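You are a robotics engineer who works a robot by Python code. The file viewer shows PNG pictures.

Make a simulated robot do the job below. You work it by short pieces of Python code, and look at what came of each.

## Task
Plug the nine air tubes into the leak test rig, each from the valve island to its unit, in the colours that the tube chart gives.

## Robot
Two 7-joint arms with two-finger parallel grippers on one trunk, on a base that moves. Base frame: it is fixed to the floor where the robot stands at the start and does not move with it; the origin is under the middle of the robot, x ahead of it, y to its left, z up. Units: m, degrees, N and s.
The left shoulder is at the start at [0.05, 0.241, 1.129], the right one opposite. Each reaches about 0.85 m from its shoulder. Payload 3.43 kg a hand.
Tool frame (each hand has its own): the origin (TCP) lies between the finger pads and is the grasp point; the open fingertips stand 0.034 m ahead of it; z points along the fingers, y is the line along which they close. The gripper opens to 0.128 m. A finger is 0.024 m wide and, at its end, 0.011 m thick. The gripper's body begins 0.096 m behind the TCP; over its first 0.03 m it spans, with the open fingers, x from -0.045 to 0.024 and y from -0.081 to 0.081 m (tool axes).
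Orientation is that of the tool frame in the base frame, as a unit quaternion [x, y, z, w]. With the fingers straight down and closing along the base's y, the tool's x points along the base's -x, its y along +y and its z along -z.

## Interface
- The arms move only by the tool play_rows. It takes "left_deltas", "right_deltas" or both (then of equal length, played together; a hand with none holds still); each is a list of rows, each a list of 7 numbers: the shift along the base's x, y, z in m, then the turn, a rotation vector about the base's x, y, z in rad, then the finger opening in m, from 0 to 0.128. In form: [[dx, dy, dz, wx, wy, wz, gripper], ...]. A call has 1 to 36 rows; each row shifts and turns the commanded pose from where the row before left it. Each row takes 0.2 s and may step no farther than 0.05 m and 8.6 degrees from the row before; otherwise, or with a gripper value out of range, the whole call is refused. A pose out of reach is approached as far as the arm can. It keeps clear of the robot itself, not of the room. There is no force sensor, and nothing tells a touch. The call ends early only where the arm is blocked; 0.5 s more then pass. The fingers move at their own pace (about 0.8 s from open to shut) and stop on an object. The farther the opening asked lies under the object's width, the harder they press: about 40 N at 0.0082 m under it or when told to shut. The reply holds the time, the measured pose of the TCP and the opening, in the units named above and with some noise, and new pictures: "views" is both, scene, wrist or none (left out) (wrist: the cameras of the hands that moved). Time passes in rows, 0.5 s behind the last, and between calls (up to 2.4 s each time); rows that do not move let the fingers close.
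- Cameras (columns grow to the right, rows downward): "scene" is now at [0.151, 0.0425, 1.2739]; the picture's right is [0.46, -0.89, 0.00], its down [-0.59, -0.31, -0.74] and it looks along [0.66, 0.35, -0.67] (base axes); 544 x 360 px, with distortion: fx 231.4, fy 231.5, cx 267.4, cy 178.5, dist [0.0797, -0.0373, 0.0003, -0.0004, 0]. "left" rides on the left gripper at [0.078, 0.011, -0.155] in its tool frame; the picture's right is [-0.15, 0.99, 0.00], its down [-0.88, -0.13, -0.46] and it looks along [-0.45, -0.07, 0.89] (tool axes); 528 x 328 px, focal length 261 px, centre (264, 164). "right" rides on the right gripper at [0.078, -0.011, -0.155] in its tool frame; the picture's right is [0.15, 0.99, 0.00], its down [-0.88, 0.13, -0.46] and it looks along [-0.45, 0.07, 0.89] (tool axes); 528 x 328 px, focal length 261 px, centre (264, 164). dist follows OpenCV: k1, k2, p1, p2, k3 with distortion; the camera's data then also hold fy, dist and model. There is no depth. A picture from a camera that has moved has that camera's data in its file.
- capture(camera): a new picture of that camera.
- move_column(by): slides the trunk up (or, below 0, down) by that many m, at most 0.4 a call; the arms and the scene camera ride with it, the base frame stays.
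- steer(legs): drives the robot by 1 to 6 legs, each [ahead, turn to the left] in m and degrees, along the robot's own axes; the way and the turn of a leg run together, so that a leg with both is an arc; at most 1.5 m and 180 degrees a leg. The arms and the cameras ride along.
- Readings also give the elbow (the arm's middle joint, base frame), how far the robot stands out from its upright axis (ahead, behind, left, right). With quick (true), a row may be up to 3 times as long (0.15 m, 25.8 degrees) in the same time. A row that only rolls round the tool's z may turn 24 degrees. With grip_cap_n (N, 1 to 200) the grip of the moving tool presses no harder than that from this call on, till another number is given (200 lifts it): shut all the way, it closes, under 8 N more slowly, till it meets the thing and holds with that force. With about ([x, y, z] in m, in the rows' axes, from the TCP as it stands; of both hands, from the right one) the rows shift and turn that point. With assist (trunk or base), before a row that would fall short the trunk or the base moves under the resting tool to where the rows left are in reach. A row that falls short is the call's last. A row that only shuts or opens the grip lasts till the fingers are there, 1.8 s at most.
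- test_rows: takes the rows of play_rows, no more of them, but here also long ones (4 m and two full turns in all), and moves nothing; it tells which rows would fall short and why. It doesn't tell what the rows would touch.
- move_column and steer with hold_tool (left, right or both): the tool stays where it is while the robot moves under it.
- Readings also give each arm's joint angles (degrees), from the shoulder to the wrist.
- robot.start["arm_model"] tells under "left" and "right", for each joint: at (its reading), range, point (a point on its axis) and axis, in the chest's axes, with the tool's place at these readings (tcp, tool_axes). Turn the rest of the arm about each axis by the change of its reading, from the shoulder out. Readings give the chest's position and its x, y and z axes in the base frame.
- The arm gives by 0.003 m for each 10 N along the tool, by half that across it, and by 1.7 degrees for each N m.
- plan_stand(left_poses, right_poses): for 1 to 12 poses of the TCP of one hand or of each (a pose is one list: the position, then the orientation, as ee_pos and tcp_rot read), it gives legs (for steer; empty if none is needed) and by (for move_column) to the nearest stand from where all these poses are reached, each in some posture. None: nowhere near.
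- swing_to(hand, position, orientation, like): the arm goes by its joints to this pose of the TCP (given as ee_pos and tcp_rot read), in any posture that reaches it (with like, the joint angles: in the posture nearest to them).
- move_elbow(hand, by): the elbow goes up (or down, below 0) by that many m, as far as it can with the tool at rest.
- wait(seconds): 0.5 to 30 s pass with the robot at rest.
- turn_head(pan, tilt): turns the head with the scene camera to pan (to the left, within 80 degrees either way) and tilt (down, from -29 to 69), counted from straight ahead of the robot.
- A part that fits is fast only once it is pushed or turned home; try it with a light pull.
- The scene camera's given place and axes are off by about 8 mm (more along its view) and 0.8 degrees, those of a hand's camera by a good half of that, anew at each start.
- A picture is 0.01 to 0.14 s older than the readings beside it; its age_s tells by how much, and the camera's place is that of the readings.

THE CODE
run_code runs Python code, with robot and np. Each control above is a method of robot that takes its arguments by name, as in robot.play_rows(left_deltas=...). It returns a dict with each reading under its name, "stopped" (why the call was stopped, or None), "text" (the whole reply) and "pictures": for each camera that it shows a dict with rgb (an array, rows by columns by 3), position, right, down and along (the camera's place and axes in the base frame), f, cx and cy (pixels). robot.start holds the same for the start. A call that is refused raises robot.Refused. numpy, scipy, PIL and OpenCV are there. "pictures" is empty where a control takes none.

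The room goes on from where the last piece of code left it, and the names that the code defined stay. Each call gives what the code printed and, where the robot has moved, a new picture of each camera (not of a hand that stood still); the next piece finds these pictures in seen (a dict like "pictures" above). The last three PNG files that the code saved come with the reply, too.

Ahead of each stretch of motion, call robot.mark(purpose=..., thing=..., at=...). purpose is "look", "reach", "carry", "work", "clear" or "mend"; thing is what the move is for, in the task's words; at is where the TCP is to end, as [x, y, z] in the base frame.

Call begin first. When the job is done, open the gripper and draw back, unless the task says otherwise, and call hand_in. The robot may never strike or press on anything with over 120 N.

Request:
begin()

```text
The code runs in /workdir/runs/start0.
time: 0.0
left_ee_pos: [0.2566, 0.2724, 1.2279]
left_tcp_rot: [0.0, 1.0, 0.0, -0.001]
left_gripper_width: 0.1279
left_joint angles: [4.0, 133.2, 42.8, 107.3, -30.8, 108.6, -135.8]
left_elbow: [0.0467, 0.4597, 1.3519]
right_ee_pos: [0.3055, 0.0037, 1.1698]
right_tcp_rot: [0.0, 1.0, 0.001, -0.001]
right_gripper_width: 0.1281
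right_joint angles: [115.2, 7.5, -63.7, 93.1, -60.5, 115.2, -81.6]
right_elbow: [0.3246, -0.2636, 1.2721]
trunk travel left (down, up): [-0.3, 0.101]
robot x, y, heading: [0.0014, -0.0012, 0.2]
stands out: [0.39, 0.28, 0.533, 0.325]
chest position: [0.0001, -0.0, 1.1274]
chest axes: [[1.0, 0.0, 0.0], [0.0, 1.0, 0.0], [0.0, 0.0, 1.0]]
head pan, tilt: [27.7, 41.9]
at 0 s; pictures: scene, right, left
```

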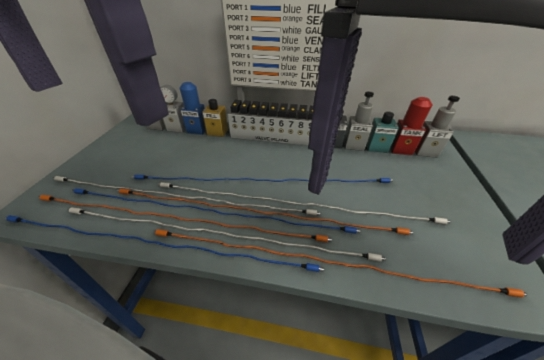

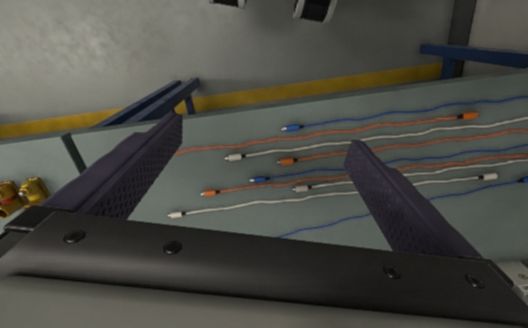

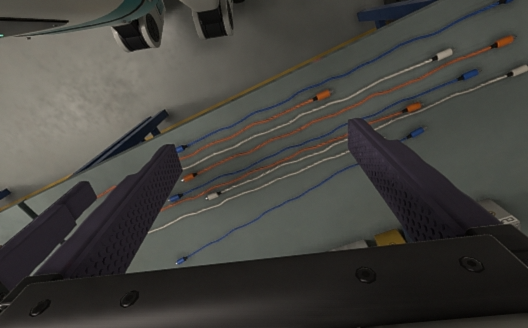

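```python
import json, os
from PIL import Image
s=robot.start
for k,v in s.items():
    if k=='pictures':
        for c,p in v.items():
            print(c,{a:(b if a!='rgb' else b.shape) for a,b in p.items()})
    else: print(k,':',v)
print(os.listdir('.'))
im=Image.fromarray(s['pictures']['scene']['rgb']); im.resize((im.width*3,im.height*3),Image.LANCZOS).save('a.png')
```

```text
stopped : None
text : time: 0.0
left_ee_pos: [0.2566, 0.2724, 1.2279]
left_tcp_rot: [0.0, 1.0, 0.0, -0.001]
left_gripper_width: 0.1279
left_joint angles: [4.0, 133.2, 42.8, 107.3, -30.8, 108.6, -135.8]
left_elbow: [0.0467, 0.4597, 1.3519]
right_ee_pos: [0.3055, 0.0037, 1.1698]
right_tcp_rot: [0.0, 1.0, 0.001, -0.001]
right_gripper_width: 0.1281
right_joint angles: [115.2, 7.5, -63.7, 93.1, -60.5, 115.2, -81.6]
right_elbow: [0.3246, -0.2636, 1.2721]
trunk travel left (down, up): [-0.3, 0.101]
robot x, y, heading: [0.0014, -0.0012, 0.2]
stands out: [0.39, 0.28, 0.533, 0.325]
chest position: [0.0001, -0.0, 1.1274]
chest axes: [[1.0, 0.0, 0.0], [0.0, 1.0, 0.0], [0.0, 0.0, 1.0]]
head pan, tilt: [27.7, 41.9]
time : 0.0
left_ee_pos : [0.2566, 0.2724, 1.2279]
left_tcp_rot : [0.0, 1.0, 0.0, -0.001]
left_gripper_width : 0.1279
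left_joint angles : [4.0, 133.2, 42.8, 107.3, -30.8, 108.6, -135.8]
left_elbow : [0.0467, 0.4597, 1.3519]
right_ee_pos : [0.3055, 0.0037, 1.1698]
right_tcp_rot : [0.0, 1.0, 0.001, -0.001]
right_gripper_width : 0.1281
right_joint angles : [115.2, 7.5, -63.7, 93.1, -60.5, 115.2, -81.6]
right_elbow : [0.3246, -0.2636, 1.2721]
trunk travel left (down, up) : [-0.3, 0.101]
robot x, y, heading : [0.0014, -0.0012, 0.2]
stands out : [0.39, 0.28, 0.533, 0.325]
chest position : [0.0001, -0.0, 1.1274]
chest axes : [[1.0, 0.0, 0.0], [0.0, 1.0, 0.0], [0.0, 0.0, 1.0]]
head pan, tilt : [27.7, 41.9]
scene {'position': array([0.151 , 0.0425, 1.2739]), 'right': array([ 0.4643, -0.8857,  0.    ]), 'down': array([-0.592 , -0.3104, -0.7438]), 'along': array([ 0.6587,  0.3453, -0.6684]), 'f': 231.4, 'cx': 267.4, 'cy': 178.5, 'fy': 231.5, 'dist': array([ 0.0797, -0.0373,  0.0003, -0.0004,  0.    ]), 'model': 'radial', 'age_s': 0.114, 'rgb': (360, 544, 3)}
right {'position': array([ 0.2277, -0.0073,  1.326 ]), 'right': array([-0.1459,  0.9893,  0.001 ]), 'down': array([0.8807, 0.1294, 0.4555]), 'along': array([ 0.4506,  0.0674, -0.8902]), 'f': 261.0, 'cx': 264.0, 'cy': 164.0, 'age_s': 0.12, 'rgb': (328, 528, 3)}
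left {'position': array([0.1785, 0.2825, 1.3824]), 'right': array([ 1.465e-01,  9.892e-01, -4.000e-04]), 'down': array([ 0.8797, -0.1301,  0.4572]), 'along': array([ 0.4522, -0.0674, -0.8894]), 'f': 261.0, 'cx': 264.0, 'cy': 164.0, 'age_s': 0.126, 'rgb': (328, 528, 3)}
arm_model : {'left': {'at': [4.04, 133.16, 42.83, 107.29, -30.83, 108.58, -135.77], 'range': [[-66.0, 170.0], [-23.0, 147.0], [-147.0, 147.0], [2.0, 144.0], [-164.0, 164.0], [-115.0, 115.0], [-172.0, 172.0]], 'point': [[0.05, 0.1767, 0.0], [0.05, 0.2411, 0.0], [0.0455, 0.309, 0.0635], [0.049, 0.458, 0.2224], [0.1174, 0.4057, 0.2693], [0.256, 0.2709, 0.3344], [0.256, 0.2709, 0.2794]], 'axis': [[0.0, -1.0, 0.0], [0.9975, 0.0, 0.0705], [0.0482, -0.7295, -0.6823], [0.7159, 0.5016, -0.4857], [-0.6794, 0.6609, -0.3189], [0.6973, 0.7168, 0.0001], [-0.0003, 0.0001, 1.0]], 'slides': [False, False, False, False, False, False, False], 'tcp': [0.2561, 0.2709, 0.0984], 'tool_axes': [[-1.0, -0.0004, -0.0003], [-0.0004, 1.0, -0.0001], [0.0003, -0.0001, -1.0]]}, 'right': {'at': [115.2, 7.45, -63.74, 93.14, -60.5, 115.16, -81.64], 'range': [[-66.0, 170.0], [-23.0, 147.0], [-147.0, 147.0], [2.0, 144.0], [-164.0, 164.0], [-115.0, 115.0], [-172.0, 172.0]], 'point': [[0.05, -0.1768, 0.0], [0.05, -0.2412, 0.0], [0.1334, -0.2532, 0.0393], [0.3265, -0.2636, 0.1399], [0.3316, -0.1793, 0.1897], [0.3046, 0.0033, 0.2766], [0.3047, 0.0034, 0.2216]], 'axis': [[0.0, -1.0, 0.0], [0.4258, 0.0, -0.9048], [0.8972, -0.1297, 0.4222], [-0.4338, -0.4387, 0.787], [-0.1321, 0.895, 0.426], [-0.9893, -0.1456, -0.0009], [0.0008, 0.0011, -1.0]], 'slides': [False, False, False, False, False, False, False], 'tcp': [0.3048, 0.0036, 0.0406], 'tool_axes': [[-1.0, -0.0003, -0.0008], [-0.0003, 1.0, 0.0011], [0.0008, 0.0011, -1.0]]}}
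['now.json', '.link', '.new', '.mark', '.shown', 'printed.txt', 'pics']
at 0 s; pictures: a.png
```

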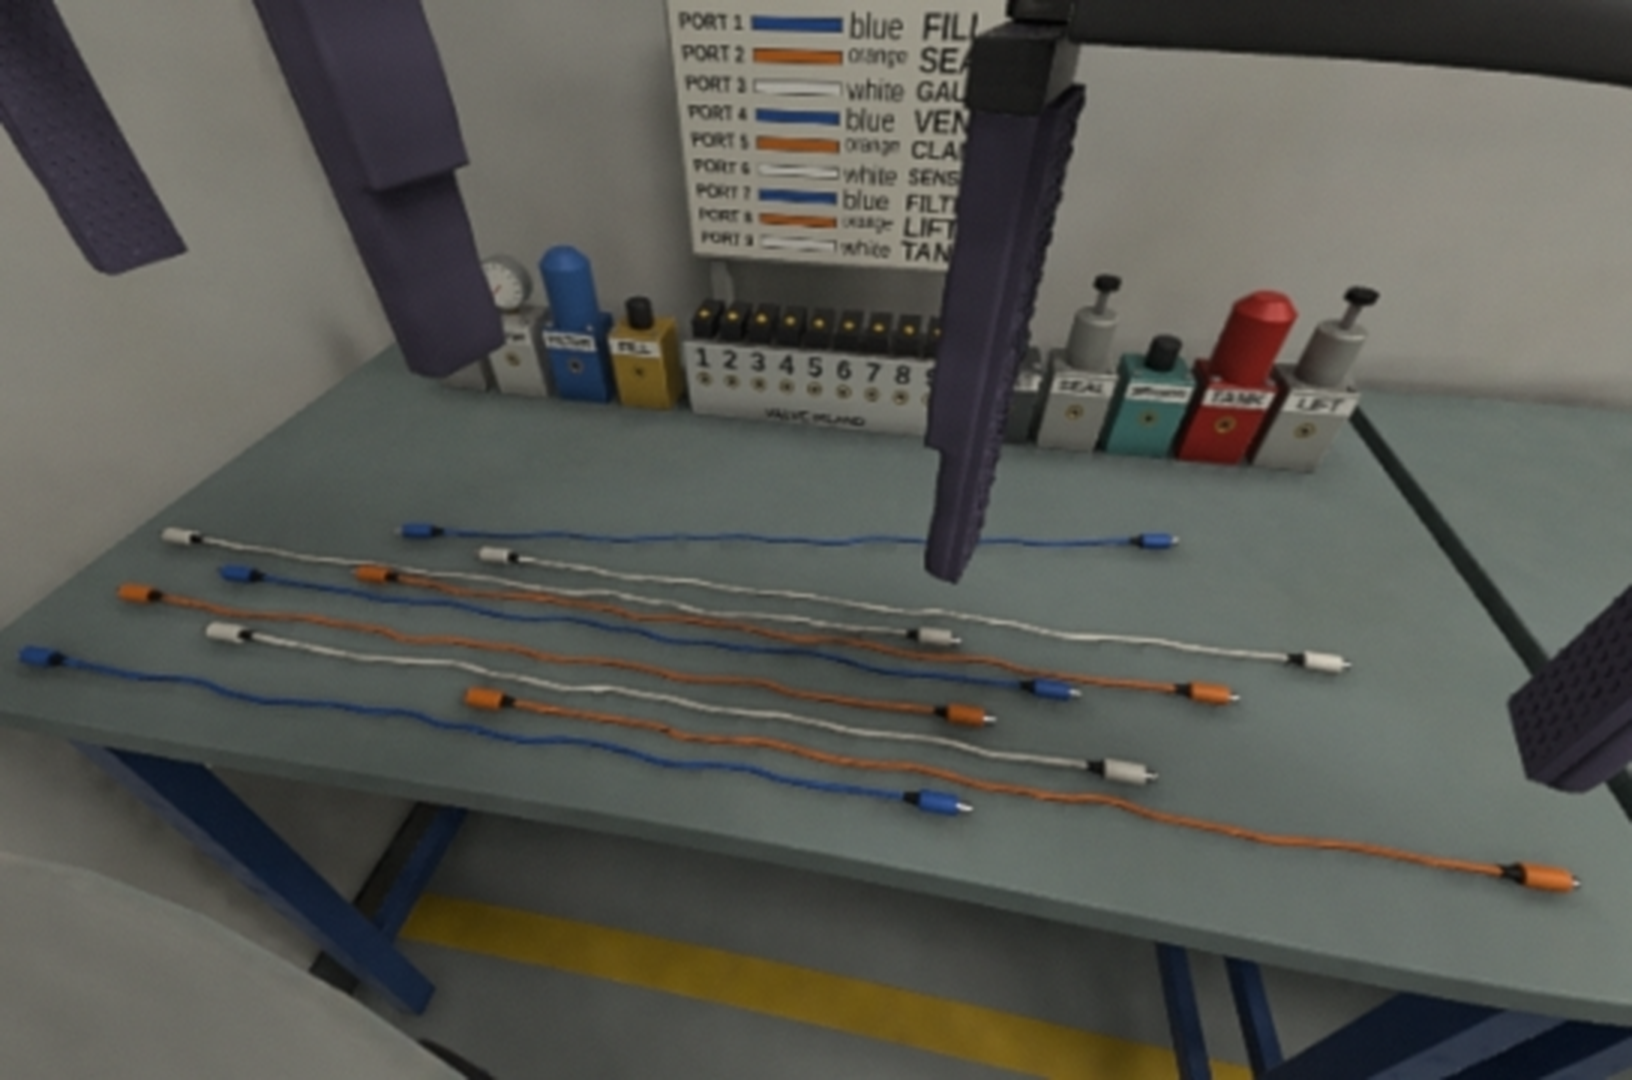

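```python
import cv2
from scipy.spatial.transform import Rotation as Rot
from scipy.optimize import least_squares
np.set_printoptions(precision=4,suppress=True,linewidth=160)
def cap(cam,n=6):
    ps=[robot.capture(camera=cam)['pictures'][cam] for i in range(n)]
    p=dict(ps[-1]); p['rgb']=np.mean([q['rgb'].astype(float) for q in ps],0)
    for k in ('position','right','down','along'): p[k]=np.mean([q[k] for q in ps],0)
    return p
def show(p,name,box=None,k=3,gamma=1.0,marks=None,grid=0):
    a=p['rgb'] if isinstance(p,dict) else p
    a=np.clip(255*(np.asarray(a,float)/255)**gamma,0,255).astype(np.uint8)
    if box is None: box=(0,0,a.shape[1],a.shape[0])
    x0,y0,x1,y1=[int(v) for v in box]; x0=max(x0,0);y0=max(y0,0)
    b=cv2.resize(a[y0:y1,x0:x1],None,fx=k,fy=k,interpolation=cv2.INTER_CUBIC).copy()
    if grid:
        for x in range((x0//grid+1)*grid,x1,grid):
            X=int((x-x0+.5)*k); cv2.line(b,(X,0),(X,8),(255,255,0),1); cv2.putText(b,str(x),(X-12,20),0,.4,(255,255,0),1)
        for y in range((y0//grid+1)*grid,y1,grid):
            Y=int((y-y0+.5)*k); cv2.line(b,(0,Y),(8,Y),(255,255,0),1); cv2.putText(b,str(y),(10,Y+4),0,.4,(255,255,0),1)
    if marks is not None:
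        for m in marks:
            cv2.drawMarker(b,(int((m[0]-x0+.5)*k),int((m[1]-y0+.5)*k)),(255,0,255),cv2.MARKER_CROSS,9,1)
    if name: Image.fromarray(b).save(name)
    return b
def Kd(p):
    K=np.array([[p['f'],0,p['cx']],[0,p.get('fy',p['f']),p['cy']],[0,0,1.]]); return K,np.array(p.get('dist',np.zeros(5)),float)
def Rc(p): return np.array([p['right'],p['down'],p['along']]).T
def ray(p,uv):
    K,d=Kd(p); n=cv2.undistortPoints(np.array(uv,float).reshape(-1,1,2),K,d).reshape(-1,2)
    r=np.c_[n,np.ones(len(n))]@Rc(p).T
    r/=np.linalg.norm(r,axis=1)[:,None]
    return r[0] if np.ndim(uv)==1 else r
def proj(p,X):
    K,d=Kd(p); Y=(np.atleast_2d(X)-p['position'])@Rc(p)
    uv=cv2.projectPoints(Y.astype(float),np.zeros(3),np.zeros(3),K,d)[0].reshape(-1,2)
    return uv[0] if np.ndim(X)==1 else uv
def onz(p,uv,z):
    r=ray(p,uv); t=(z-p['position'][2])/r[...,2]; return p['position']+r*np.asarray(t)[...,None]
def tri(obs):
    A=np.zeros((3,3));b=np.zeros(3)
    for p,uv in obs:
        r=ray(p,uv);M=np.eye(3)-np.outer(r,r);A+=M;b+=M@p['position']
    X=np.linalg.solve(A,b); return X,[np.round(proj(p,X)-uv,1) for p,uv in obs]
r=robot.capture(camera='scene'); print(r['text'])
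S0=cap('scene');L0=cap('left');R0=cap('right')
show(S0,'a.png',grid=20);show(L0,'b.png',grid=20);show(R0,'c.png',grid=20)
```

```text
taken
at 0 s; pictures: a.png, b.png, c.png
```

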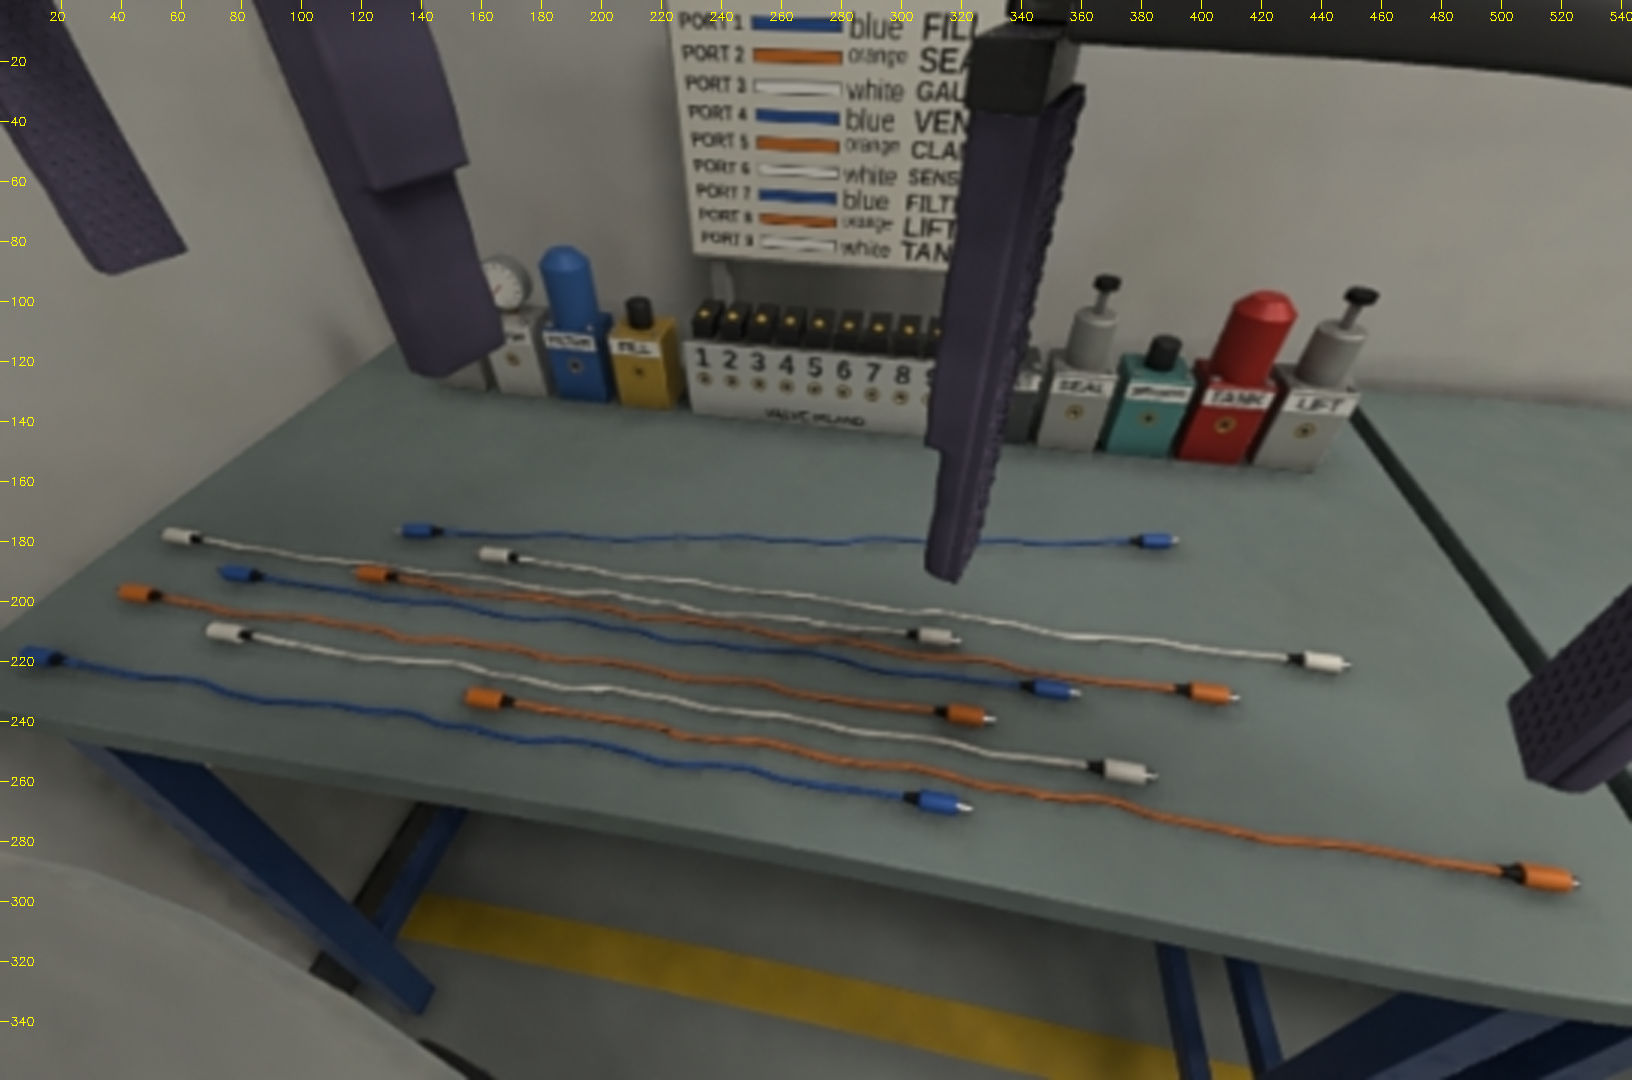

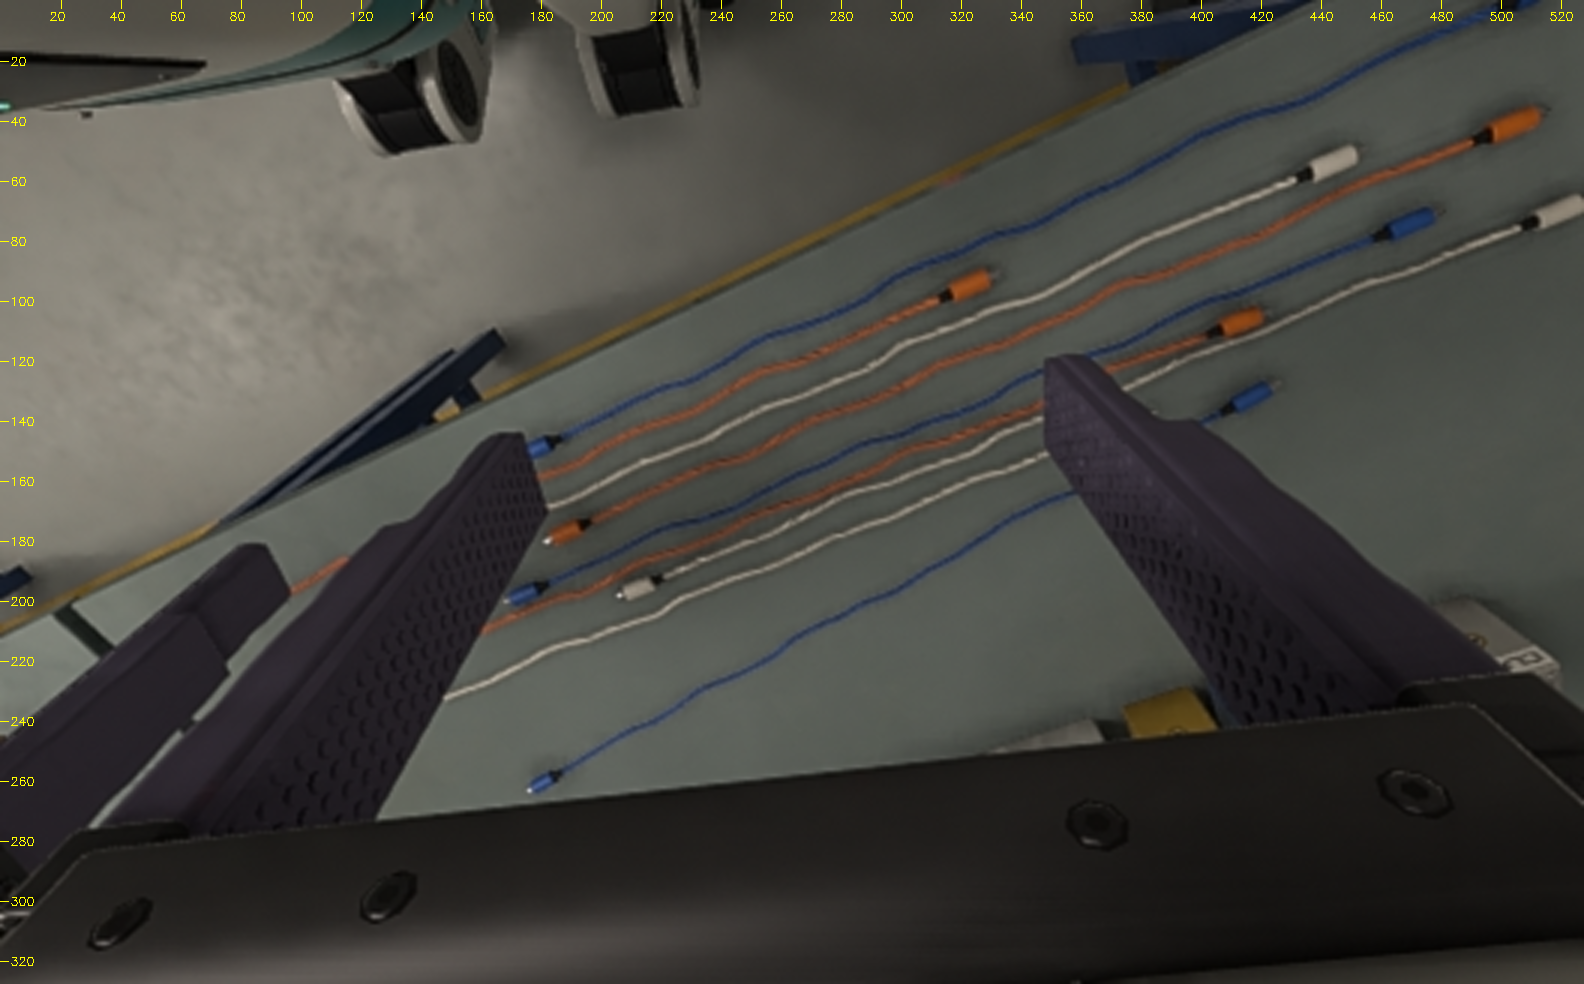

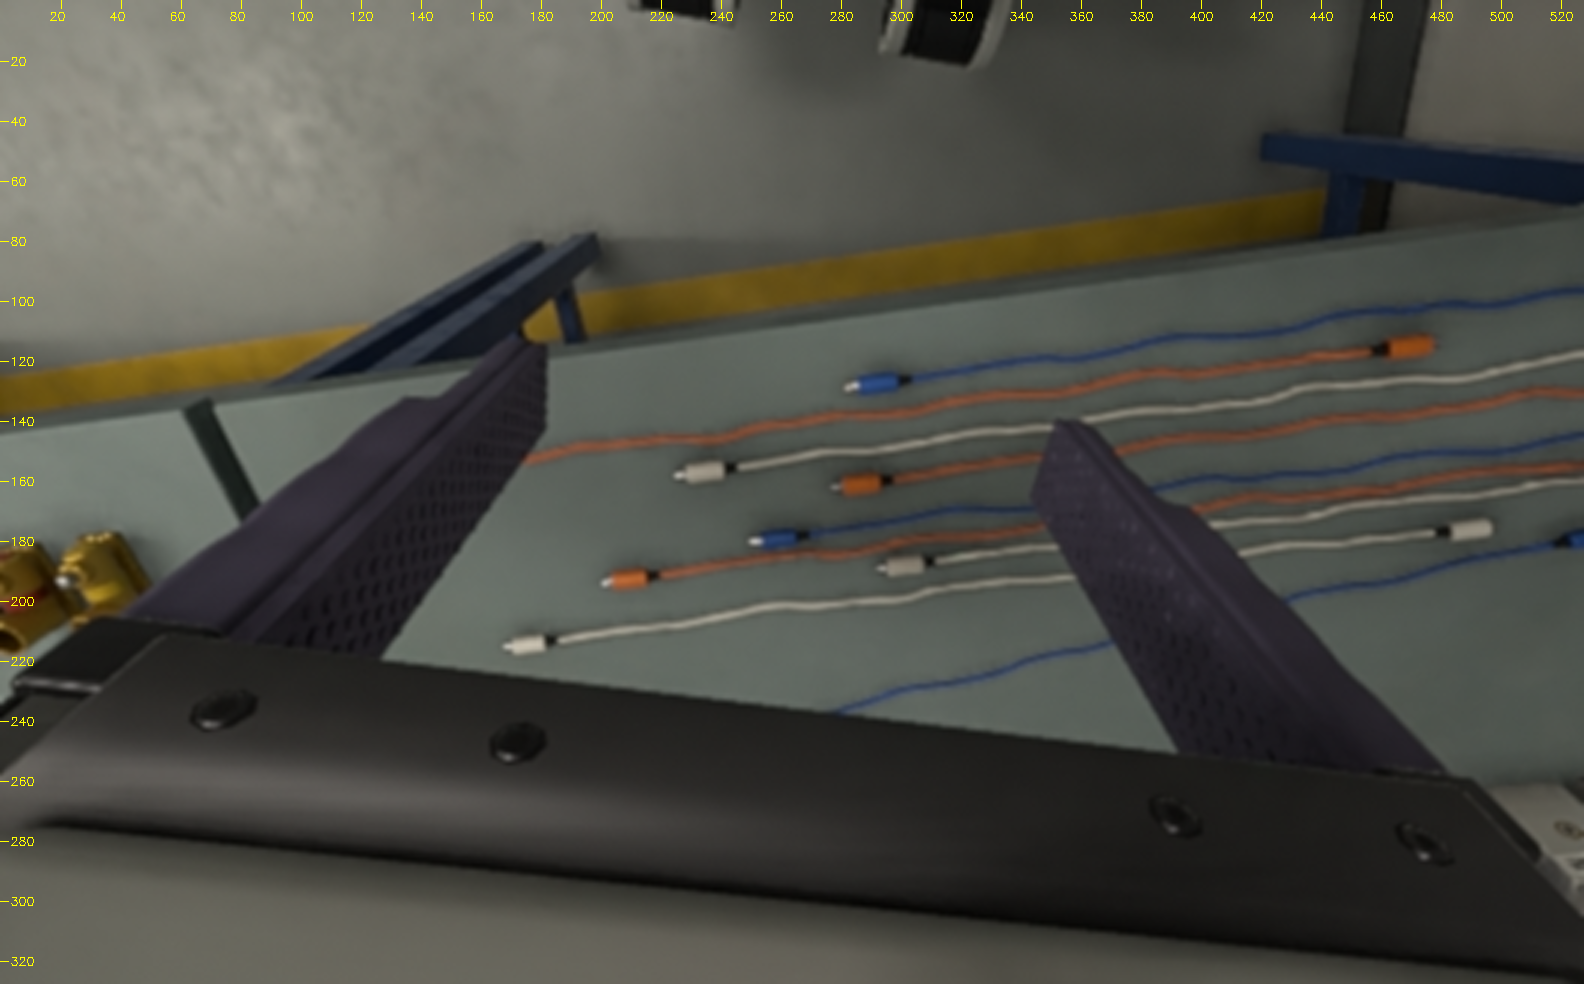

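```python
def u(x,y,k=3,x0=0,y0=0): return np.array([x/k-.5+x0,y/k-.5+y0])
sc={'1L':(38,656),'1R':(938,803),'2L':(484,698),'2R':(1546,878),'3L':(225,631),'3R':(1125,772),'4L':(135,593),'4R':(966,714),'5L':(236,573),'5R':(1051,689),'6L':(373,573),'6R':(1210,693),'7L':(178,536),'7R':(935,636),'8L':(495,554),'8R':(1324,662),'9L':(416,530),'9R':(1157,541)}
rc={'1R':(878,383),'2L':(1411,346),'3R':(705,471),'4R':(861,485),'5R':(779,539),'6R':(629,579),'7R':(906,565),'8R':(528,644),'8L':(1471,528)}
lc={'2L':(969,285),'3L':(1333,161),'4L':(1515,123),'5L':(1411,222),'6L':(1242,320),'7L':(1560,210),'9L':(1251,397),'4R':(566,531),'5R':(522,594),'7R':(638,587),'9R':(541,781)}
for k in sc:
    o=[(S0,u(*sc[k]))]
    if k in rc:o.append((R0,u(*rc[k])))
    if k in lc:o.append((L0,u(*lc[k])))
    if len(o)>1: print(k,*tri(o))
    if len(o)==3: print('   LR',*tri(o[1:]))
```

```text
1R [0.3788 0.0684 0.861 ] [array([-0.1, -0.1]), array([-0.1, -0.1])]
2L [0.3075 0.3799 0.8613] [array([-1.1, -1.5]), array([-2.3, -0.9]), array([-0. , -0.1])]
   LR [0.3066 0.3786 0.8686] [array([ 0.1, -0.3]), array([0. , 0.3])]
3L [0.2684 0.6163 0.8419] [array([-0.2,  0.1]), array([-0.1,  0.2])]
3R [ 0.4588 -0.0314  0.8547] [array([0.5, 0.5]), array([0.5, 0.4])]
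4L [0.2623 0.7295 0.8365] [array([ 0.2, -0.1]), array([ 0.1, -0.3])]
4R [0.4447 0.0702 0.8697] [array([ 1. , -0.7]), array([ 0.4, -0.6]), array([ 0.4, -0.4])]
   LR [0.4452 0.0696 0.8709] [array([ 0. , -0.1]), array([0. , 0.1])]
5L [0.3133 0.6741 0.8408] [array([ 0.4, -0.2]), array([ 0.1, -0.5])]
5R [0.4906 0.0235 0.8738] [array([ 1.9, -1.1]), array([ 0.7, -0.4]), array([ 0.7, -1.2])]
   LR [0.4913 0.0222 0.876 ] [array([-0. ,  0.4]), array([-0.1, -0.3])]
6L [0.3632 0.5692 0.8444] [array([ 0.2, -0.1]), array([ 0. , -0.3])]
6R [ 0.5589 -0.0775  0.8455] [array([1. , 0.8]), array([0.9, 0.6])]
7L [0.3209 0.7735 0.8359] [array([ 0.4, -0.2]), array([ 0.2, -0.6])]
7R [0.5015 0.112  0.8686] [array([ 0.9, -1. ]), array([ 0.1, -0.5]), array([ 0.4, -0.8])]
   LR [0.5016 0.1114 0.8712] [array([-0. ,  0.2]), array([-0. , -0.2])]
8L [0.4256 0.497  0.8493] [array([-1., -1.]), array([-2. , -0.8])]
8R [ 0.6339 -0.1514  0.8407] [array([1.5, 1.1]), array([1.3, 0.7])]
9L [0.4189 0.5806 0.8471] [array([ 0.7, -0.6]), array([ 0.2, -1.1])]
9R [ 0.684  -0.0187  0.8755] [array([ 1.4, -1.4]), array([ 0.7, -1.8])]
at 0 s; pictures: none, as the robot has not moved
```

```python
zt=0.845
e=onz(S0,[u(0,708),u(800,853),u(1630,1000)],zt); print('front edge',e)
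f=onz(S0,[u(500,394),u(618,405),u(694,413),u(920,433),u(1040,445),u(1178,459),u(1315,470)],zt); print('rig foot',f)
for a in (e,f):
    d=a[0]-a[-1]; print(np.degrees(np.arctan2(-d[0],d[1])))
th=np.radians(16); V=np.array([np.cos(th),np.sin(th),0]);U=np.array([-np.sin(th),np.cos(th),0]); B=np.array([V,U,[0,0,1]])
print(e@B.T);print(f@B.T)
for i in range(1,10):
    a=onz(S0,u(*sc[f'{i}L']),zt+.008);b=onz(S0,u(*sc[f'{i}R']),zt+.008); print(i,B@a,B@b,np.linalg.norm(a-b))
print('left edge',onz(S0,[u(0,632),u(395,345)],zt)@B.T)
print('gap',onz(S0,[u(1350,410),u(1535,670)],zt)@B.T)
print('legs floor',onz(S0,[u(425,1012),u(312,970),u(400,930),u(1190,1070)],0)@B.T, onz(R0,[u(1263,147),u(592,238),u(535,245),u(1350,100)],0)@B.T)
def topdown(p,z,B,vr,ur,res=0.001):
    vs=np.arange(vr[1],vr[0],-res);us=np.arange(ur[1],ur[0],-res)
    G=np.stack(np.meshgrid(vs,us,indexing='ij'),-1).reshape(-1,2); X=np.c_[G,np.full(len(G),z)]@B
    uv=proj(p,X).reshape(len(vs),len(us),2).astype(np.float32)
    return cv2.remap(np.asarray(p['rgb'],np.float32),uv[...,0],uv[...,1],cv2.INTER_CUBIC).clip(0,255).astype(np.uint8)
Image.fromarray(topdown(S0,zt+.004,B,(0.25,0.95),(-0.55,0.85))).save('a.png')
```

```text
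front edge [[ 0.1527  0.6808  0.845 ]
 [ 0.3183  0.1327  0.845 ]
 [ 0.4538 -0.2878  0.845 ]]
rig foot [[ 0.6306  0.6965  0.845 ]
 [ 0.6765  0.5613  0.845 ]
 [ 0.7037  0.4743  0.845 ]
 [ 0.7854  0.2301  0.845 ]
 [ 0.822   0.1081  0.845 ]
 [ 0.8601 -0.0226  0.845 ]
 [ 0.9004 -0.1428  0.845 ]]
17.270558856341648
17.821091614119645
[[ 0.3344  0.6123  0.845 ]
 [ 0.3426  0.0398  0.845 ]
 [ 0.3569 -0.4018  0.845 ]]
[[ 0.7982  0.4957  0.845 ]
 [ 0.805   0.353   0.845 ]
 [ 0.8072  0.262   0.845 ]
 [ 0.8184  0.0047  0.845 ]
 [ 0.82   -0.1226  0.845 ]
 [ 0.8206 -0.2588  0.845 ]
 [ 0.8262 -0.3855  0.845 ]]
1 [0.3738 0.6187 0.853 ] [ 0.3872 -0.0397  0.853 ] 0.6585358531810666
2 [0.4021 0.2818 0.853 ] [ 0.416  -0.3809  0.853 ] 0.6628582820053327
3 [0.4212 0.505  0.853 ] [ 0.4344 -0.1565  0.853 ] 0.6616160800576024
4 [0.4416 0.6054 0.853 ] [ 0.4566 -0.0552  0.853 ] 0.6607677604777076
5 [0.4767 0.546  0.853 ] [ 0.4909 -0.1142  0.853 ] 0.6604396562887574
6 [0.4985 0.4382 0.853 ] [ 0.5115 -0.223   0.853 ] 0.6613734393350463
7 [0.5065 0.6297 0.853 ] [ 0.5231 -0.0298  0.853 ] 0.6596985986510896
8 [0.5395 0.3527 0.853 ] [ 0.5584 -0.309   0.853 ] 0.6620176810106306
9 [0.5544 0.4369 0.853 ] [ 0.6737 -0.2138  0.853 ] 0.6616038451096516
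left edge [[0.3911 0.6826 0.845 ]
 [0.8799 0.6852 0.845 ]]
gap [[ 0.9545 -0.4573  0.845 ]
 [ 0.5899 -0.4617  0.845 ]]
legs floor [[ 0.3672  0.6323  0.    ]
 [ 0.3846  0.8404  0.    ]
 [ 0.4619  0.7415  0.    ]
 [ 0.5273 -0.4964  0.    ]] [[ 0.3879  0.6439  0.    ]
 [ 0.3824 -0.4218  0.    ]
 [ 0.3808 -0.517   0.    ]
 [ 0.3384  0.7655  0.    ]]
at 0 s; pictures: a.png
```

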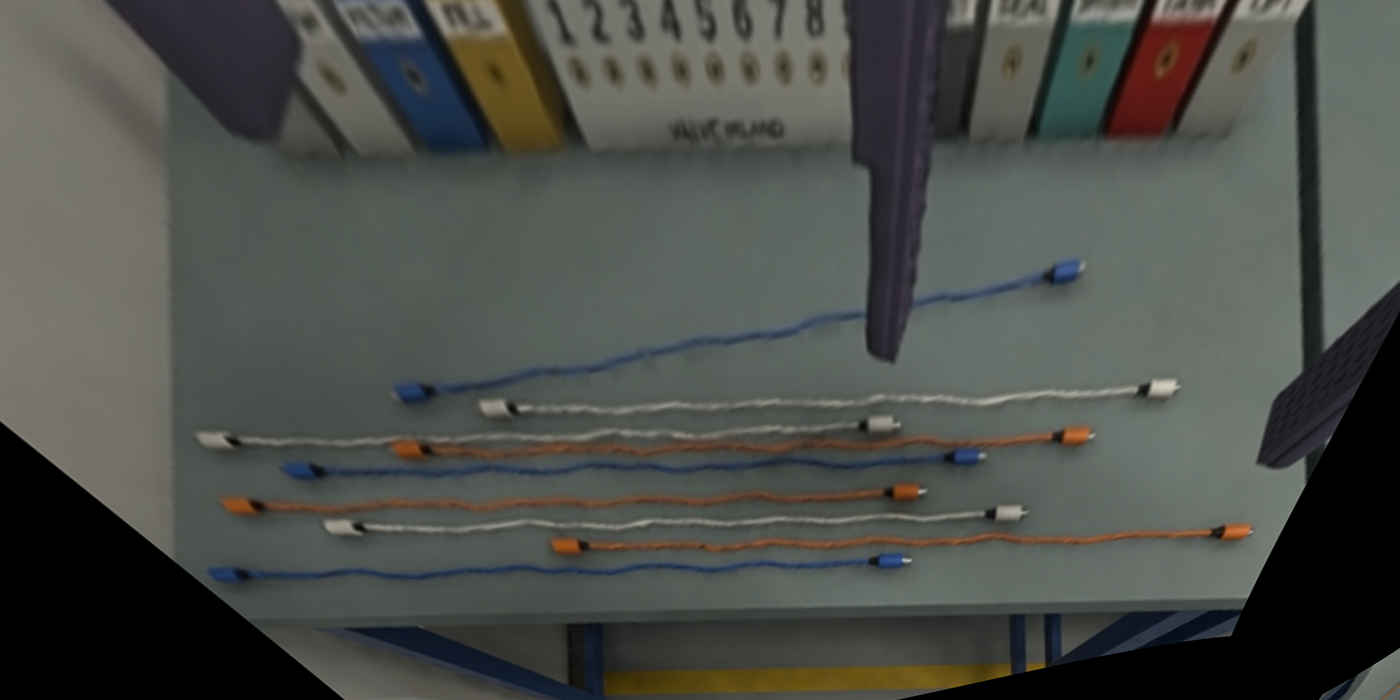

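```python
AM=robot.start['arm_model']
def fk(h,q,full=False):
    m=AM[h];T=np.eye(4);pts=[];axs=[]
    for i in range(7):
        a=np.array(m['axis'][i]);a/=np.linalg.norm(a);p=np.array(m['point'][i])
        pts.append(T[:3,:3]@p+T[:3,3]);axs.append(T[:3,:3]@a)
        R=Rot.from_rotvec(a*np.radians(q[i]-m['at'][i])).as_matrix();A=np.eye(4);A[:3,:3]=R;A[:3,3]=p-R@p;T=T@A
    P=T[:3,:3]@m['tcp']+T[:3,3];R=T[:3,:3]@np.array(m['tool_axes']).T
    return (P,R,np.array(pts),np.array(axs)) if full else (P,R)
def ik(h,P,R,q0,w=0.0,it=60):
    rg=np.array(AM[h]['range']);q=np.array(q0,float)
    for i in range(it):
        p,r,pts,axs=fk(h,q,True)
        e=np.r_[P-p,0.3*Rot.from_matrix(R@r.T).as_rotvec()]
        J=np.vstack([np.cross(axs,p-pts).T,0.3*axs.T])
        Ji=J.T@np.linalg.inv(J@J.T+1e-4*np.eye(6))
        x=(q-rg.mean(1))/(rg[:,1]-rg[:,0])*2
        dq=Ji@e-(np.eye(7)-Ji@J)@(w*x**5)*(i<it-10)
        dq*=min(1,0.3/max(1e-9,abs(dq).max()))
        q=np.clip(q+np.degrees(dq),rg[:,0],rg[:,1])
    return q,np.linalg.norm(e),pts[3],min((q-rg[:,0]).min(),(rg[:,1]-q).min())
R0t=np.diag([-1.,1,-1])
def ori(yaw,tilt): # fingers down, leaning towards heading yaw (deg, base frame)
    return (Rot.from_euler('z',yaw,degrees=True)*Rot.from_euler('y',-tilt,degrees=True)).as_matrix()@R0t
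th=np.radians(17.3); V=np.array([np.cos(th),np.sin(th),0]);U=np.array([-np.sin(th),np.cos(th),0]); B=np.array([V,U,[0,0,1]])
PL={k:B@onz(S0,u(*sc[k]),zt+.008) for k in sc}
print(onz(S0,[u(0,708),u(800,853),u(1630,1000),u(694,413),u(1315,470)],zt)@B.T)
def onv(p,uv,v):
    r=ray(p,uv);t=(v-p['position']@V)/(r@V);return p['position']+r*np.asarray(t)[...,None]
print(onv(S0,[u(513,359),u(575,366),u(640,372),u(705,378),u(731,381),u(901,397),u(1074,412),u(1148,419),u(1225,425),u(1305,430)],0.817)@B.T)
qs={'left':np.array([40,70,0,90,0,60,-90.]),'right':np.array([40,70,0,90,0,60,-90.])}
for tilt in (20,):
  for v0,u0,zc in ((0.08,0.09,1.127),(0.12,0.09,1.127),(0.12,0.09,1.2)):
    print('stand',v0,u0,zc,tilt)
    for h,ps in (('left',[(PL[k],90) for k in('1L','2L','7L','9L')]+[(np.array([.80,y,.895]),0) for y in (.51,.2,-.04)]),('right',[(PL[k],-90) for k in('1R','2R','7R','9R')]+[(np.array([.80,y,.895]),0) for y in (-.38,-.1,.22)])):
        for P,yaw in ps:
            R=ori(yaw,tilt);T=P-R[:,2]*0.028-np.array([v0,u0,zc])
            q,e,el,mg=ik(h,T,R,AM[h]['at'],w=0.3,it=100)
            print(h,P.round(2),q.round(0),round(e,4),el.round(2),round(mg))
```

```text
[[ 0.3482  0.6046  0.845 ]
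 [ 0.3434  0.032   0.845 ]
 [ 0.3477 -0.4098  0.845 ]
 [ 0.8129  0.2436  0.845 ]
 [ 0.8172 -0.4041  0.845 ]]
[[ 0.817   0.4521  0.8883]
 [ 0.817   0.3786  0.8876]
 [ 0.817   0.3023  0.8884]
 [ 0.817   0.2273  0.889 ]
 [ 0.817   0.1978  0.8884]
 [ 0.817   0.011   0.8883]
 [ 0.817  -0.1648  0.8882]
 [ 0.817  -0.2356  0.8872]
 [ 0.817  -0.306   0.8875]
 [ 0.817  -0.3756  0.8892]]
stand 0.08 0.09 1.127 20
left [0.39 0.61 0.85] [  0. 116. -23. 124. -98.  68. -56.] 0.0 [0.07 0.52 0.13] 20
left [0.41 0.27 0.85] [-66. 147.  63. 125. -82.  85.   2.] 0.0411 [0.3 0.4 0.1] 0
left [0.52 0.62 0.85] [-41. 126.  14.  96. -84.  65. -64.] 0.0 [0.19 0.49 0.13] 21
left [0.56 0.42 0.85] [-59. 145.  39.  97. -80.  73. -41.] 0.0 [0.28 0.41 0.12] 2
left [0.8  0.51 0.9 ] [ -66.  147.   52.   33.  -54.   63. -172.] 0.1663 [0.3 0.4 0.1] 0
left [0.8 0.2 0.9] [ -66.  147.   60.   59.  -76.   60. -136.] 0.2536 [0.3 0.4 0.1] 0
left [ 0.8  -0.04  0.9 ] [ -66.  147.   67.   64.  -85.   63. -107.] 0.4868 [0.3  0.39 0.1 ] 0
right [ 0.39 -0.05  0.85] [ 108.   19. -112.  124.  -80.   87.    9.] 0.0 [ 0.34 -0.33  0.09] 20
right [ 0.41 -0.39  0.85] [  63.   89.  -68.  125. -109.   98.  -54.] 0.0 [ 0.07 -0.55 -0.  ] 17
right [ 0.52 -0.04  0.85] [ 104.   16. -112.   95.  -83.   91.  -15.] 0.0 [ 0.35 -0.31  0.07] 24
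right [ 0.67 -0.23  0.85] [  96.   29. -106.   64.  -96.   91.  -56.] 0.0 [ 0.33 -0.37  0.02] 24
right [ 0.8  -0.38  0.9 ] [  91.   26.  -84.   10.  -90.   72. -172.] 0.1373 [ 0.34 -0.36  0.01] 0
right [ 0.8 -0.1  0.9] [  93.   16.  -94.   43.  -95.   72. -152.] 0.0 [ 0.35 -0.31  0.01] 20
right [0.8  0.22 0.9 ] [  90.  -23.  -92.    2. -100.   73. -144.] 0.1327 [ 0.34 -0.14  0.  ] 0
stand 0.12 0.09 1.127 20
left [0.39 0.61 0.85] [  15.  118.  -38.  131. -101.   67.  -55.] 0.0 [0.03 0.52 0.13] 13
left [0.41 0.27 0.85] [-66. 147.  64. 133. -82.  85.   9.] 0.041 [0.3  0.39 0.1 ] 0
left [0.52 0.62 0.85] [-32. 120.   7. 105. -90.  67. -61.] 0.0 [0.15 0.51 0.12] 27
left [0.56 0.42 0.85] [-54. 142.  37. 107. -82.  72. -35.] 0.0 [0.26 0.42 0.13] 5
left [0.8  0.51 0.9 ] [ -66.  142.   45.   51.  -58.   57. -172.] 0.0545 [0.29 0.42 0.09] 0
left [0.8 0.2 0.9] [ -66.  147.   61.   68.  -80.   61. -130.] 0.1998 [0.3 0.4 0.1] 0
left [ 0.8  -0.04  0.9 ] [ -66.  147.   69.   70.  -87.   65. -102.] 0.4529 [0.3  0.39 0.1 ] 0
right [ 0.39 -0.05  0.85] [ 109.   17. -112.  131.  -79.   85.   17.] 0.0 [ 0.34 -0.32  0.09] 13
right [ 0.41 -0.39  0.85] [  24.  102.  -36.  133. -105.   87.  -51.] 0.0 [ 0.04 -0.55  0.05] 11
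right [ 0.52 -0.04  0.85] [ 106.   18. -112.  104.  -82.   90.   -8.] 0.0 [ 0.34 -0.32  0.07] 25
right [ 0.67 -0.23  0.85] [  98.   35. -108.   78.  -96.   92.  -48.] 0.0 [ 0.31 -0.41  0.03] 23
right [ 0.8  -0.38  0.9 ] [  91.   43.  -88.   40.  -91.   72. -172.] 0.055 [ 0.29 -0.44  0.  ] 0
right [ 0.8 -0.1  0.9] [  95.   25.  -96.   62.  -97.   73. -141.] 0.0 [ 0.34 -0.35  0.02] 31
right [0.8  0.22 0.9 ] [  91.  -23.  -93.    4.  -99.   74. -141.] 0.0995 [ 0.34 -0.13  0.01] 0
stand 0.12 0.09 1.2 20
left [0.39 0.61 0.85] [   3.  109.  -38.  128. -114.   63.  -47.] 0.0 [0.06 0.54 0.09] 16
left [0.41 0.27 0.85] [-66. 147.  53. 131. -93.  75.  14.] 0.0969 [0.3 0.4 0.1] 0
left [0.52 0.62 0.85] [-46. 123.   9. 102. -94.  56. -55.] 0.0 [0.19 0.5  0.1 ] 20
left [0.56 0.42 0.85] [-64. 145.  34. 104. -88.  64. -30.] 0.0 [0.29 0.41 0.1 ] 2
left [0.8  0.51 0.9 ] [ -66.  143.   38.   53.  -52.   47. -172.] 0.1155 [0.29 0.42 0.09] 0
left [0.8 0.2 0.9] [ -66.  147.   54.   70.  -81.   51. -125.] 0.2333 [0.3 0.4 0.1] 0
left [ 0.8  -0.04  0.9 ] [-66. 147.  63.  73. -92.  58. -96.] 0.4746 [0.3 0.4 0.1] 0
right [ 0.39 -0.05  0.85] [  95.   16. -116.  127.  -94.   86.   20.] 0.0 [ 0.35 -0.31  0.02] 17
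right [ 0.41 -0.39  0.85] [  37.   93.  -60.  129. -119.   83.  -47.] 0.0 [ 0.06 -0.55  0.01] 15
right [ 0.52 -0.04  0.85] [  94.   17. -113.  102.  -93.   88.   -6.] 0.0 [ 0.35 -0.32  0.01] 27
right [ 0.67 -0.23  0.85] [  88.   34. -105.   75. -103.   87.  -47.] 0.0 [ 0.32 -0.4  -0.02] 28
right [ 0.8  -0.38  0.9 ] [  83.   42.  -87.   39.  -91.   65. -172.] 0.0601 [ 0.29 -0.43 -0.03] 0
right [ 0.8 -0.1  0.9] [  88.   25.  -97.   61. -101.   66. -140.] 0.0 [ 0.34 -0.35 -0.01] 32
right [0.8  0.22 0.9 ] [  84.  -17.  -96.   19. -104.   70. -132.] 0.1552 [ 0.33 -0.1  -0.04] 6
at 0 s; pictures: none, as the robot has not moved
```

```python
import time
for h in AM:
    p,r,pts,axs=fk(h,np.zeros(7),True); print(h,p,'\n',r,'\n',pts,'\n',axs)
def fkb(h,Q):
    m=AM[h];n=len(Q);R=np.tile(np.eye(3),(n,1,1));t=np.zeros((n,3));pts=[];axs=[]
    for i in range(7):
        a=np.array(m['axis'][i]);a/=np.linalg.norm(a);p=np.array(m['point'][i])
        pts.append(R@p+t);axs.append(R@a)
        Ri=Rot.from_rotvec(a[None]*np.radians(Q[:,i]-m['at'][i])[:,None]).as_matrix()
        t=t+np.einsum('nij,nj->ni',R,p-Ri@p);R=R@Ri
    return R@np.array(m['tcp'])+t,R@np.array(m['tool_axes']).T,np.stack(pts,1),np.stack(axs,1)
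rng=np.random.default_rng(0)
def ikall(h,P,R,n=60,sgn=1):
    rg=np.array(AM[h]['range']);lo=np.array([-20,0,-120,30,-140,30*sgn,-140]);hi=np.array([120,120,20,120,0,100*sgn,0])
    Q=lo+(hi-lo)*rng.random((n,7))
    for i in range(30):
        p,r,pts,axs=fkb(h,Q)
        e=np.c_[P-p,0.3*Rot.from_matrix(R@r.transpose(0,2,1)).as_rotvec()]
        J=np.concatenate([np.cross(axs,p[:,None]-pts),0.3*axs],2).transpose(0,2,1)
        dq=np.einsum('nji,nj->ni',J,np.linalg.solve(J@J.transpose(0,2,1)+1e-4*np.eye(6),e[...,None])[...,0])
        dq*=np.minimum(1,0.5/np.maximum(1e-9,abs(dq).max(1)))[:,None];Q=Q+np.degrees(dq)
    mg=np.minimum(Q-rg[:,0],rg[:,1]-Q).min(1);mg[(np.linalg.norm(e,axis=1)>5e-4)|(Q[:,5]*sgn<0)]=-99
    i=mg.argmax();return mg[i],Q[i],pts[i,3]
t0=time.time()
for tilt in (20,30,40):
  for v0,u0,zc in ((0.12,0.11,1.127),(0.16,0.11,1.127)):
    print('stand',v0,u0,zc,tilt)
    for h,ps in (('left',[(PL[k],90) for k in('1L','2L','7L','9L')]+[(np.array([.80,y,.888]),0) for y in (.525,.2,-.02)]),('right',[(PL[k],-90) for k in('1R','2R','7R','9R')]+[(np.array([.80,y,.888]),0) for y in (-.376,-.1,.227)])):
        o=[]
        for P,yaw in ps:
            R=ori(yaw,tilt);T=P-R[:,2]*0.028-np.array([v0,u0,zc])
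            mg,q,el=ikall(h,T,R); o.append(round(mg))
        print('  ',h,o)
print(time.time()-t0)
```

```text
left [ 0.0501  0.241  -0.846 ] 
 [[-1.     -0.0001  0.0001]
 [-0.0001  1.     -0.    ]
 [-0.0001 -0.     -1.    ]] 
 [[ 0.05    0.1767  0.    ]
 [ 0.05    0.2411  0.    ]
 [ 0.05    0.2411 -0.0931]
 [ 0.07    0.241  -0.31  ]
 [ 0.05    0.2411 -0.406 ]
 [ 0.05    0.241  -0.61  ]
 [ 0.05    0.241  -0.665 ]] 
 [[ 0.     -1.      0.    ]
 [ 1.      0.      0.    ]
 [-0.0001  0.0001  1.    ]
 [ 0.0001 -1.      0.    ]
 [-0.0001  0.      1.    ]
 [ 0.     -1.     -0.    ]
 [-0.0001  0.      1.    ]]
right [ 0.05   -0.2411 -0.846 ] 
 [[-1.     -0.0002 -0.    ]
 [-0.0002  1.      0.    ]
 [ 0.      0.     -1.    ]] 
 [[ 0.05   -0.1768  0.    ]
 [ 0.05   -0.2412  0.    ]
 [ 0.05   -0.2411 -0.093 ]
 [ 0.07   -0.2411 -0.31  ]
 [ 0.05   -0.2411 -0.406 ]
 [ 0.0501 -0.2412 -0.61  ]
 [ 0.05   -0.2411 -0.665 ]] 
 [[ 0.     -1.      0.    ]
 [-1.      0.     -0.    ]
 [ 0.     -0.     -1.    ]
 [ 0.     -1.      0.0001]
 [-0.     -0.     -1.    ]
 [ 0.0001 -1.      0.    ]
 [-0.      0.     -1.    ]]
stand 0.12 0.11 1.127 20
   left [10, 14, 29, 22, 1, 34, -99]
   right [11, 14, 27, 27, -10, 30, -99]
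stand 0.16 0.11 1.127 20
   left [4, 7, 28, 24, 8, 40, -99]
   right [4, 7, 29, 28, 0, 38, -99]
stand 0.12 0.11 1.127 30
   left [6, 20, 24, 19, 11, 41, -99]
   right [17, 10, 25, 24, -5, 42, -99]
stand 0.16 0.11 1.127 30
   left [-1, 14, 24, 21, 17, 44, 3]
   right [11, 2, 21, 23, 2, 48, 6]
stand 0.12 0.11 1.127 40
   left [4, 18, 17, 5, 23, 42, 2]
   right [13, 8, 21, 19, 3, 42, 6]
stand 0.16 0.11 1.127 40
   left [-3, 21, 22, 18, 28, 38, 8]
   right [19, 0, 21, 18, 10, 39, 11]
2.647249698638916
at 0 s; pictures: none, as the robot has not moved
```

```python
def ori(yaw,tilt,roll=0): # roll>0: wrist leans to the right, seen from behind the plug
    return (Rot.from_euler('z',yaw,degrees=True)*Rot.from_euler('x',roll,degrees=True)*Rot.from_euler('y',-tilt,degrees=True)).as_matrix()@R0t
for tilt in (33,):
  for v0,u0,zc in ((0.14,0.09,1.127),(0.16,0.09,1.127),(0.15,0.10,1.17)):
    print('stand',v0,u0,zc,tilt)
    for h,ps in (('left',[(PL[k],90,0) for k in('1L','2L','4L','7L','9L')]+[(np.array([.80,y,.888]),0,r) for y,r in ((.525,0),(.525,15),(.452,0),(.011,0),(-.02,0),(-.02,-15))]),('right',[(PL[k],-90,0) for k in('1R','2R','4R','7R','9R')]+[(np.array([.80,y,.888]),0,r) for y,r in ((-.376,0),(-.376,-15),(-.306,0),(.166,0),(.227,0),(.227,15))])):
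        o=[];els=[]
        for P,yaw,ro in ps:
            R=ori(yaw,tilt,ro);T=P-R[:,2]*0.028-np.array([v0,u0,zc])
            mg,q,el=ikall(h,T,R); o.append(round(mg));els.append(round(el[1]+u0,2))
        print('  ',h,o,[float(x) for x in els[:5]])
def rows_between(P0,Ra,P1,Rb,g): return [list(map(float,np.r_[P1-P0,Rot.from_matrix(Rb@Ra.T).as_rotvec(),g]))]
st=robot.start
def seq(h,poses):
    P=np.array(st[h+'_ee_pos']);R=Rot.from_quat(st[h+'_tcp_rot']).as_matrix();rows=[]
    for P1,R1 in poses:
        rows+=rows_between(P,R,P1,R1,0.03);P,R=P1,R1
    return rows
def tp(P,yaw,ro,v0,u0,tilt=33,dz=0):
    R=ori(yaw,tilt,ro);return np.array(P)-R[:,2]*0.028-np.array([v0,u0,-dz]),R
v0,u0=.15,.09
r=robot.test_rows(left_deltas=seq('left',[tp(PL['9L'],90,0,v0,u0,dz=.15),tp([.8,.379,.888],0,0,v0,u0)]),right_deltas=seq('right',[tp(PL['9R'],-90,0,v0,u0,dz=.15),tp([.8,.042,.888],0,0,v0,u0)]))
print(r)
```

```text
stand 0.14 0.09 1.127 33
   left [4, 16, 14, 28, 19, 12, 26, 28, 14, 7, 20] [0.63, 0.4, 0.64, 0.6, 0.52]
   right [19, 3, 19, 24, 21, 6, 21, 21, 15, -2, 14] [-0.14, -0.46, -0.19, -0.15, -0.28]
stand 0.16 0.09 1.127 33
   left [1, 13, 11, 25, 18, 16, 28, 30, 17, 10, 22] [0.62, 0.39, 0.64, 0.62, 0.53]
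   right [17, 0, 21, 18, 22, 8, 23, 24, 17, 3, 16] [-0.11, -0.46, -0.18, -0.17, -0.29]
stand 0.15 0.1 1.17 33
   left [4, 18, 14, 23, 22, 19, 31, 33, 13, 5, 18] [0.63, 0.34, 0.64, 0.64, 0.52]
   right [19, 5, 15, 23, 18, 5, 23, 23, 18, 3, 17] [-0.1, -0.45, -0.19, -0.15, -0.29]
{'stopped': None, 'text': 'every row is in reach', 'every row is in reach': '', 'pictures': {}}
at 0 s; pictures: scene
```

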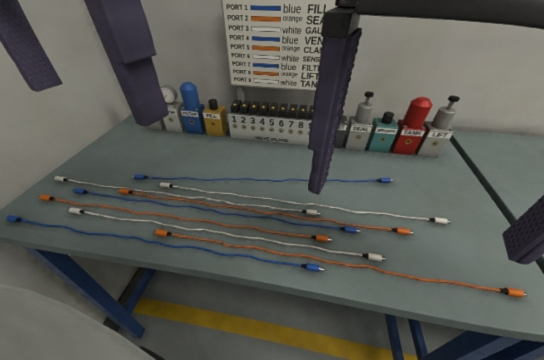

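```python
isl={n:0.2275-0.031*(n-1) for n in range(1,10)}
un=dict(CLAMP=.525,GAUGE=.452,FILTER=.379,FILL=.302,VENT=-.095,SEAL=-.165,SENSOR=-.236,TANK=-.306,LIFT=-.376)
plan=[(9,un['FILTER'],0,isl[7],0),(8,isl[9],-10,un['TANK'],0),(7,isl[6],0,un['SENSOR'],0),(6,isl[8],0,un['LIFT'],-15),(5,isl[4],0,un['VENT'],0),(4,un['CLAMP'],10,isl[5],0),(3,un['GAUGE'],0,isl[3],0),(2,isl[2],0,un['SEAL'],0),(1,un['CLAMP'],10,isl[1],15)]
for v0,u0 in ((.145,.085),):
  for t,ul,rl,ur,rr in plan:
    l=[tp(PL[f'{t}L'],90,0,v0,u0,dz=.1),tp(PL[f'{t}L'],90,0,v0,u0),tp(PL[f'{t}L'],90,0,v0,u0,dz=.1),tp([.75,ul,.95],0,rl,v0,u0),tp([.805,ul,.888],0,rl,v0,u0)]
    r_=[tp(PL[f'{t}R'],-90,0,v0,u0,dz=.1),tp(PL[f'{t}R'],-90,0,v0,u0),tp(PL[f'{t}R'],-90,0,v0,u0,dz=.1),tp([.75,ur,.95],0,rr,v0,u0),tp([.805,ur,.888],0,rr,v0,u0)]
    r=robot.test_rows(left_deltas=seq('left',l),right_deltas=seq('right',r_)); print(t,r['text'])
```

```text
9 every row is in reach
8 left hand would fall short: row 1, 2, 3, 4, 5 (row 1: joint 1, 2 at its end (1 is at the shoulder); short by 0.009 m and 3.0 degrees; another posture of the arm reaches the last pose; with assist the robot looks for a place from which the rows are in reach)
7 left hand would fall short: row 4, 5 (row 4: joint 1, 2 at its end (1 is at the shoulder); short by 0.222 m and 34.0 degrees; another posture of the arm reaches the last pose; with assist the robot looks for a place from which the rows are in reach)
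6 left hand would fall short: row 4, 5 (row 4: joint 1, 2 at its end (1 is at the shoulder); short by 0.348 m and 67.0 degrees; another posture of the arm reaches the last pose; with assist the robot looks for a place from which the rows are in reach)
5 left hand would fall short: row 4, 5 (row 4: joint 1, 2 at its end (1 is at the shoulder); short by 0.159 m and 31.0 degrees; another posture of the arm reaches the last pose; with assist the robot looks for a place from which the rows are in reach)
4 every row is in reach
3 every row is in reach
2 left hand would fall short: row 1, 2, 3, 4, 5 (row 1: joint 2 at its end (1 is at the shoulder); short by 0.068 m and 24.0 degrees; another posture of the arm reaches the last pose; with assist the robot looks for a place from which the rows are in reach)
right hand would fall short: row 1, 2, 3 (row 1: joint 3, 4, 6 at its end (1 is at the shoulder); short by 0.047 m and 9.0 degrees; another posture of the arm reaches the last pose; with assist the robot looks for a place from which the rows are in reach)
1 every row is in reach
at 0 s; pictures: scene
```

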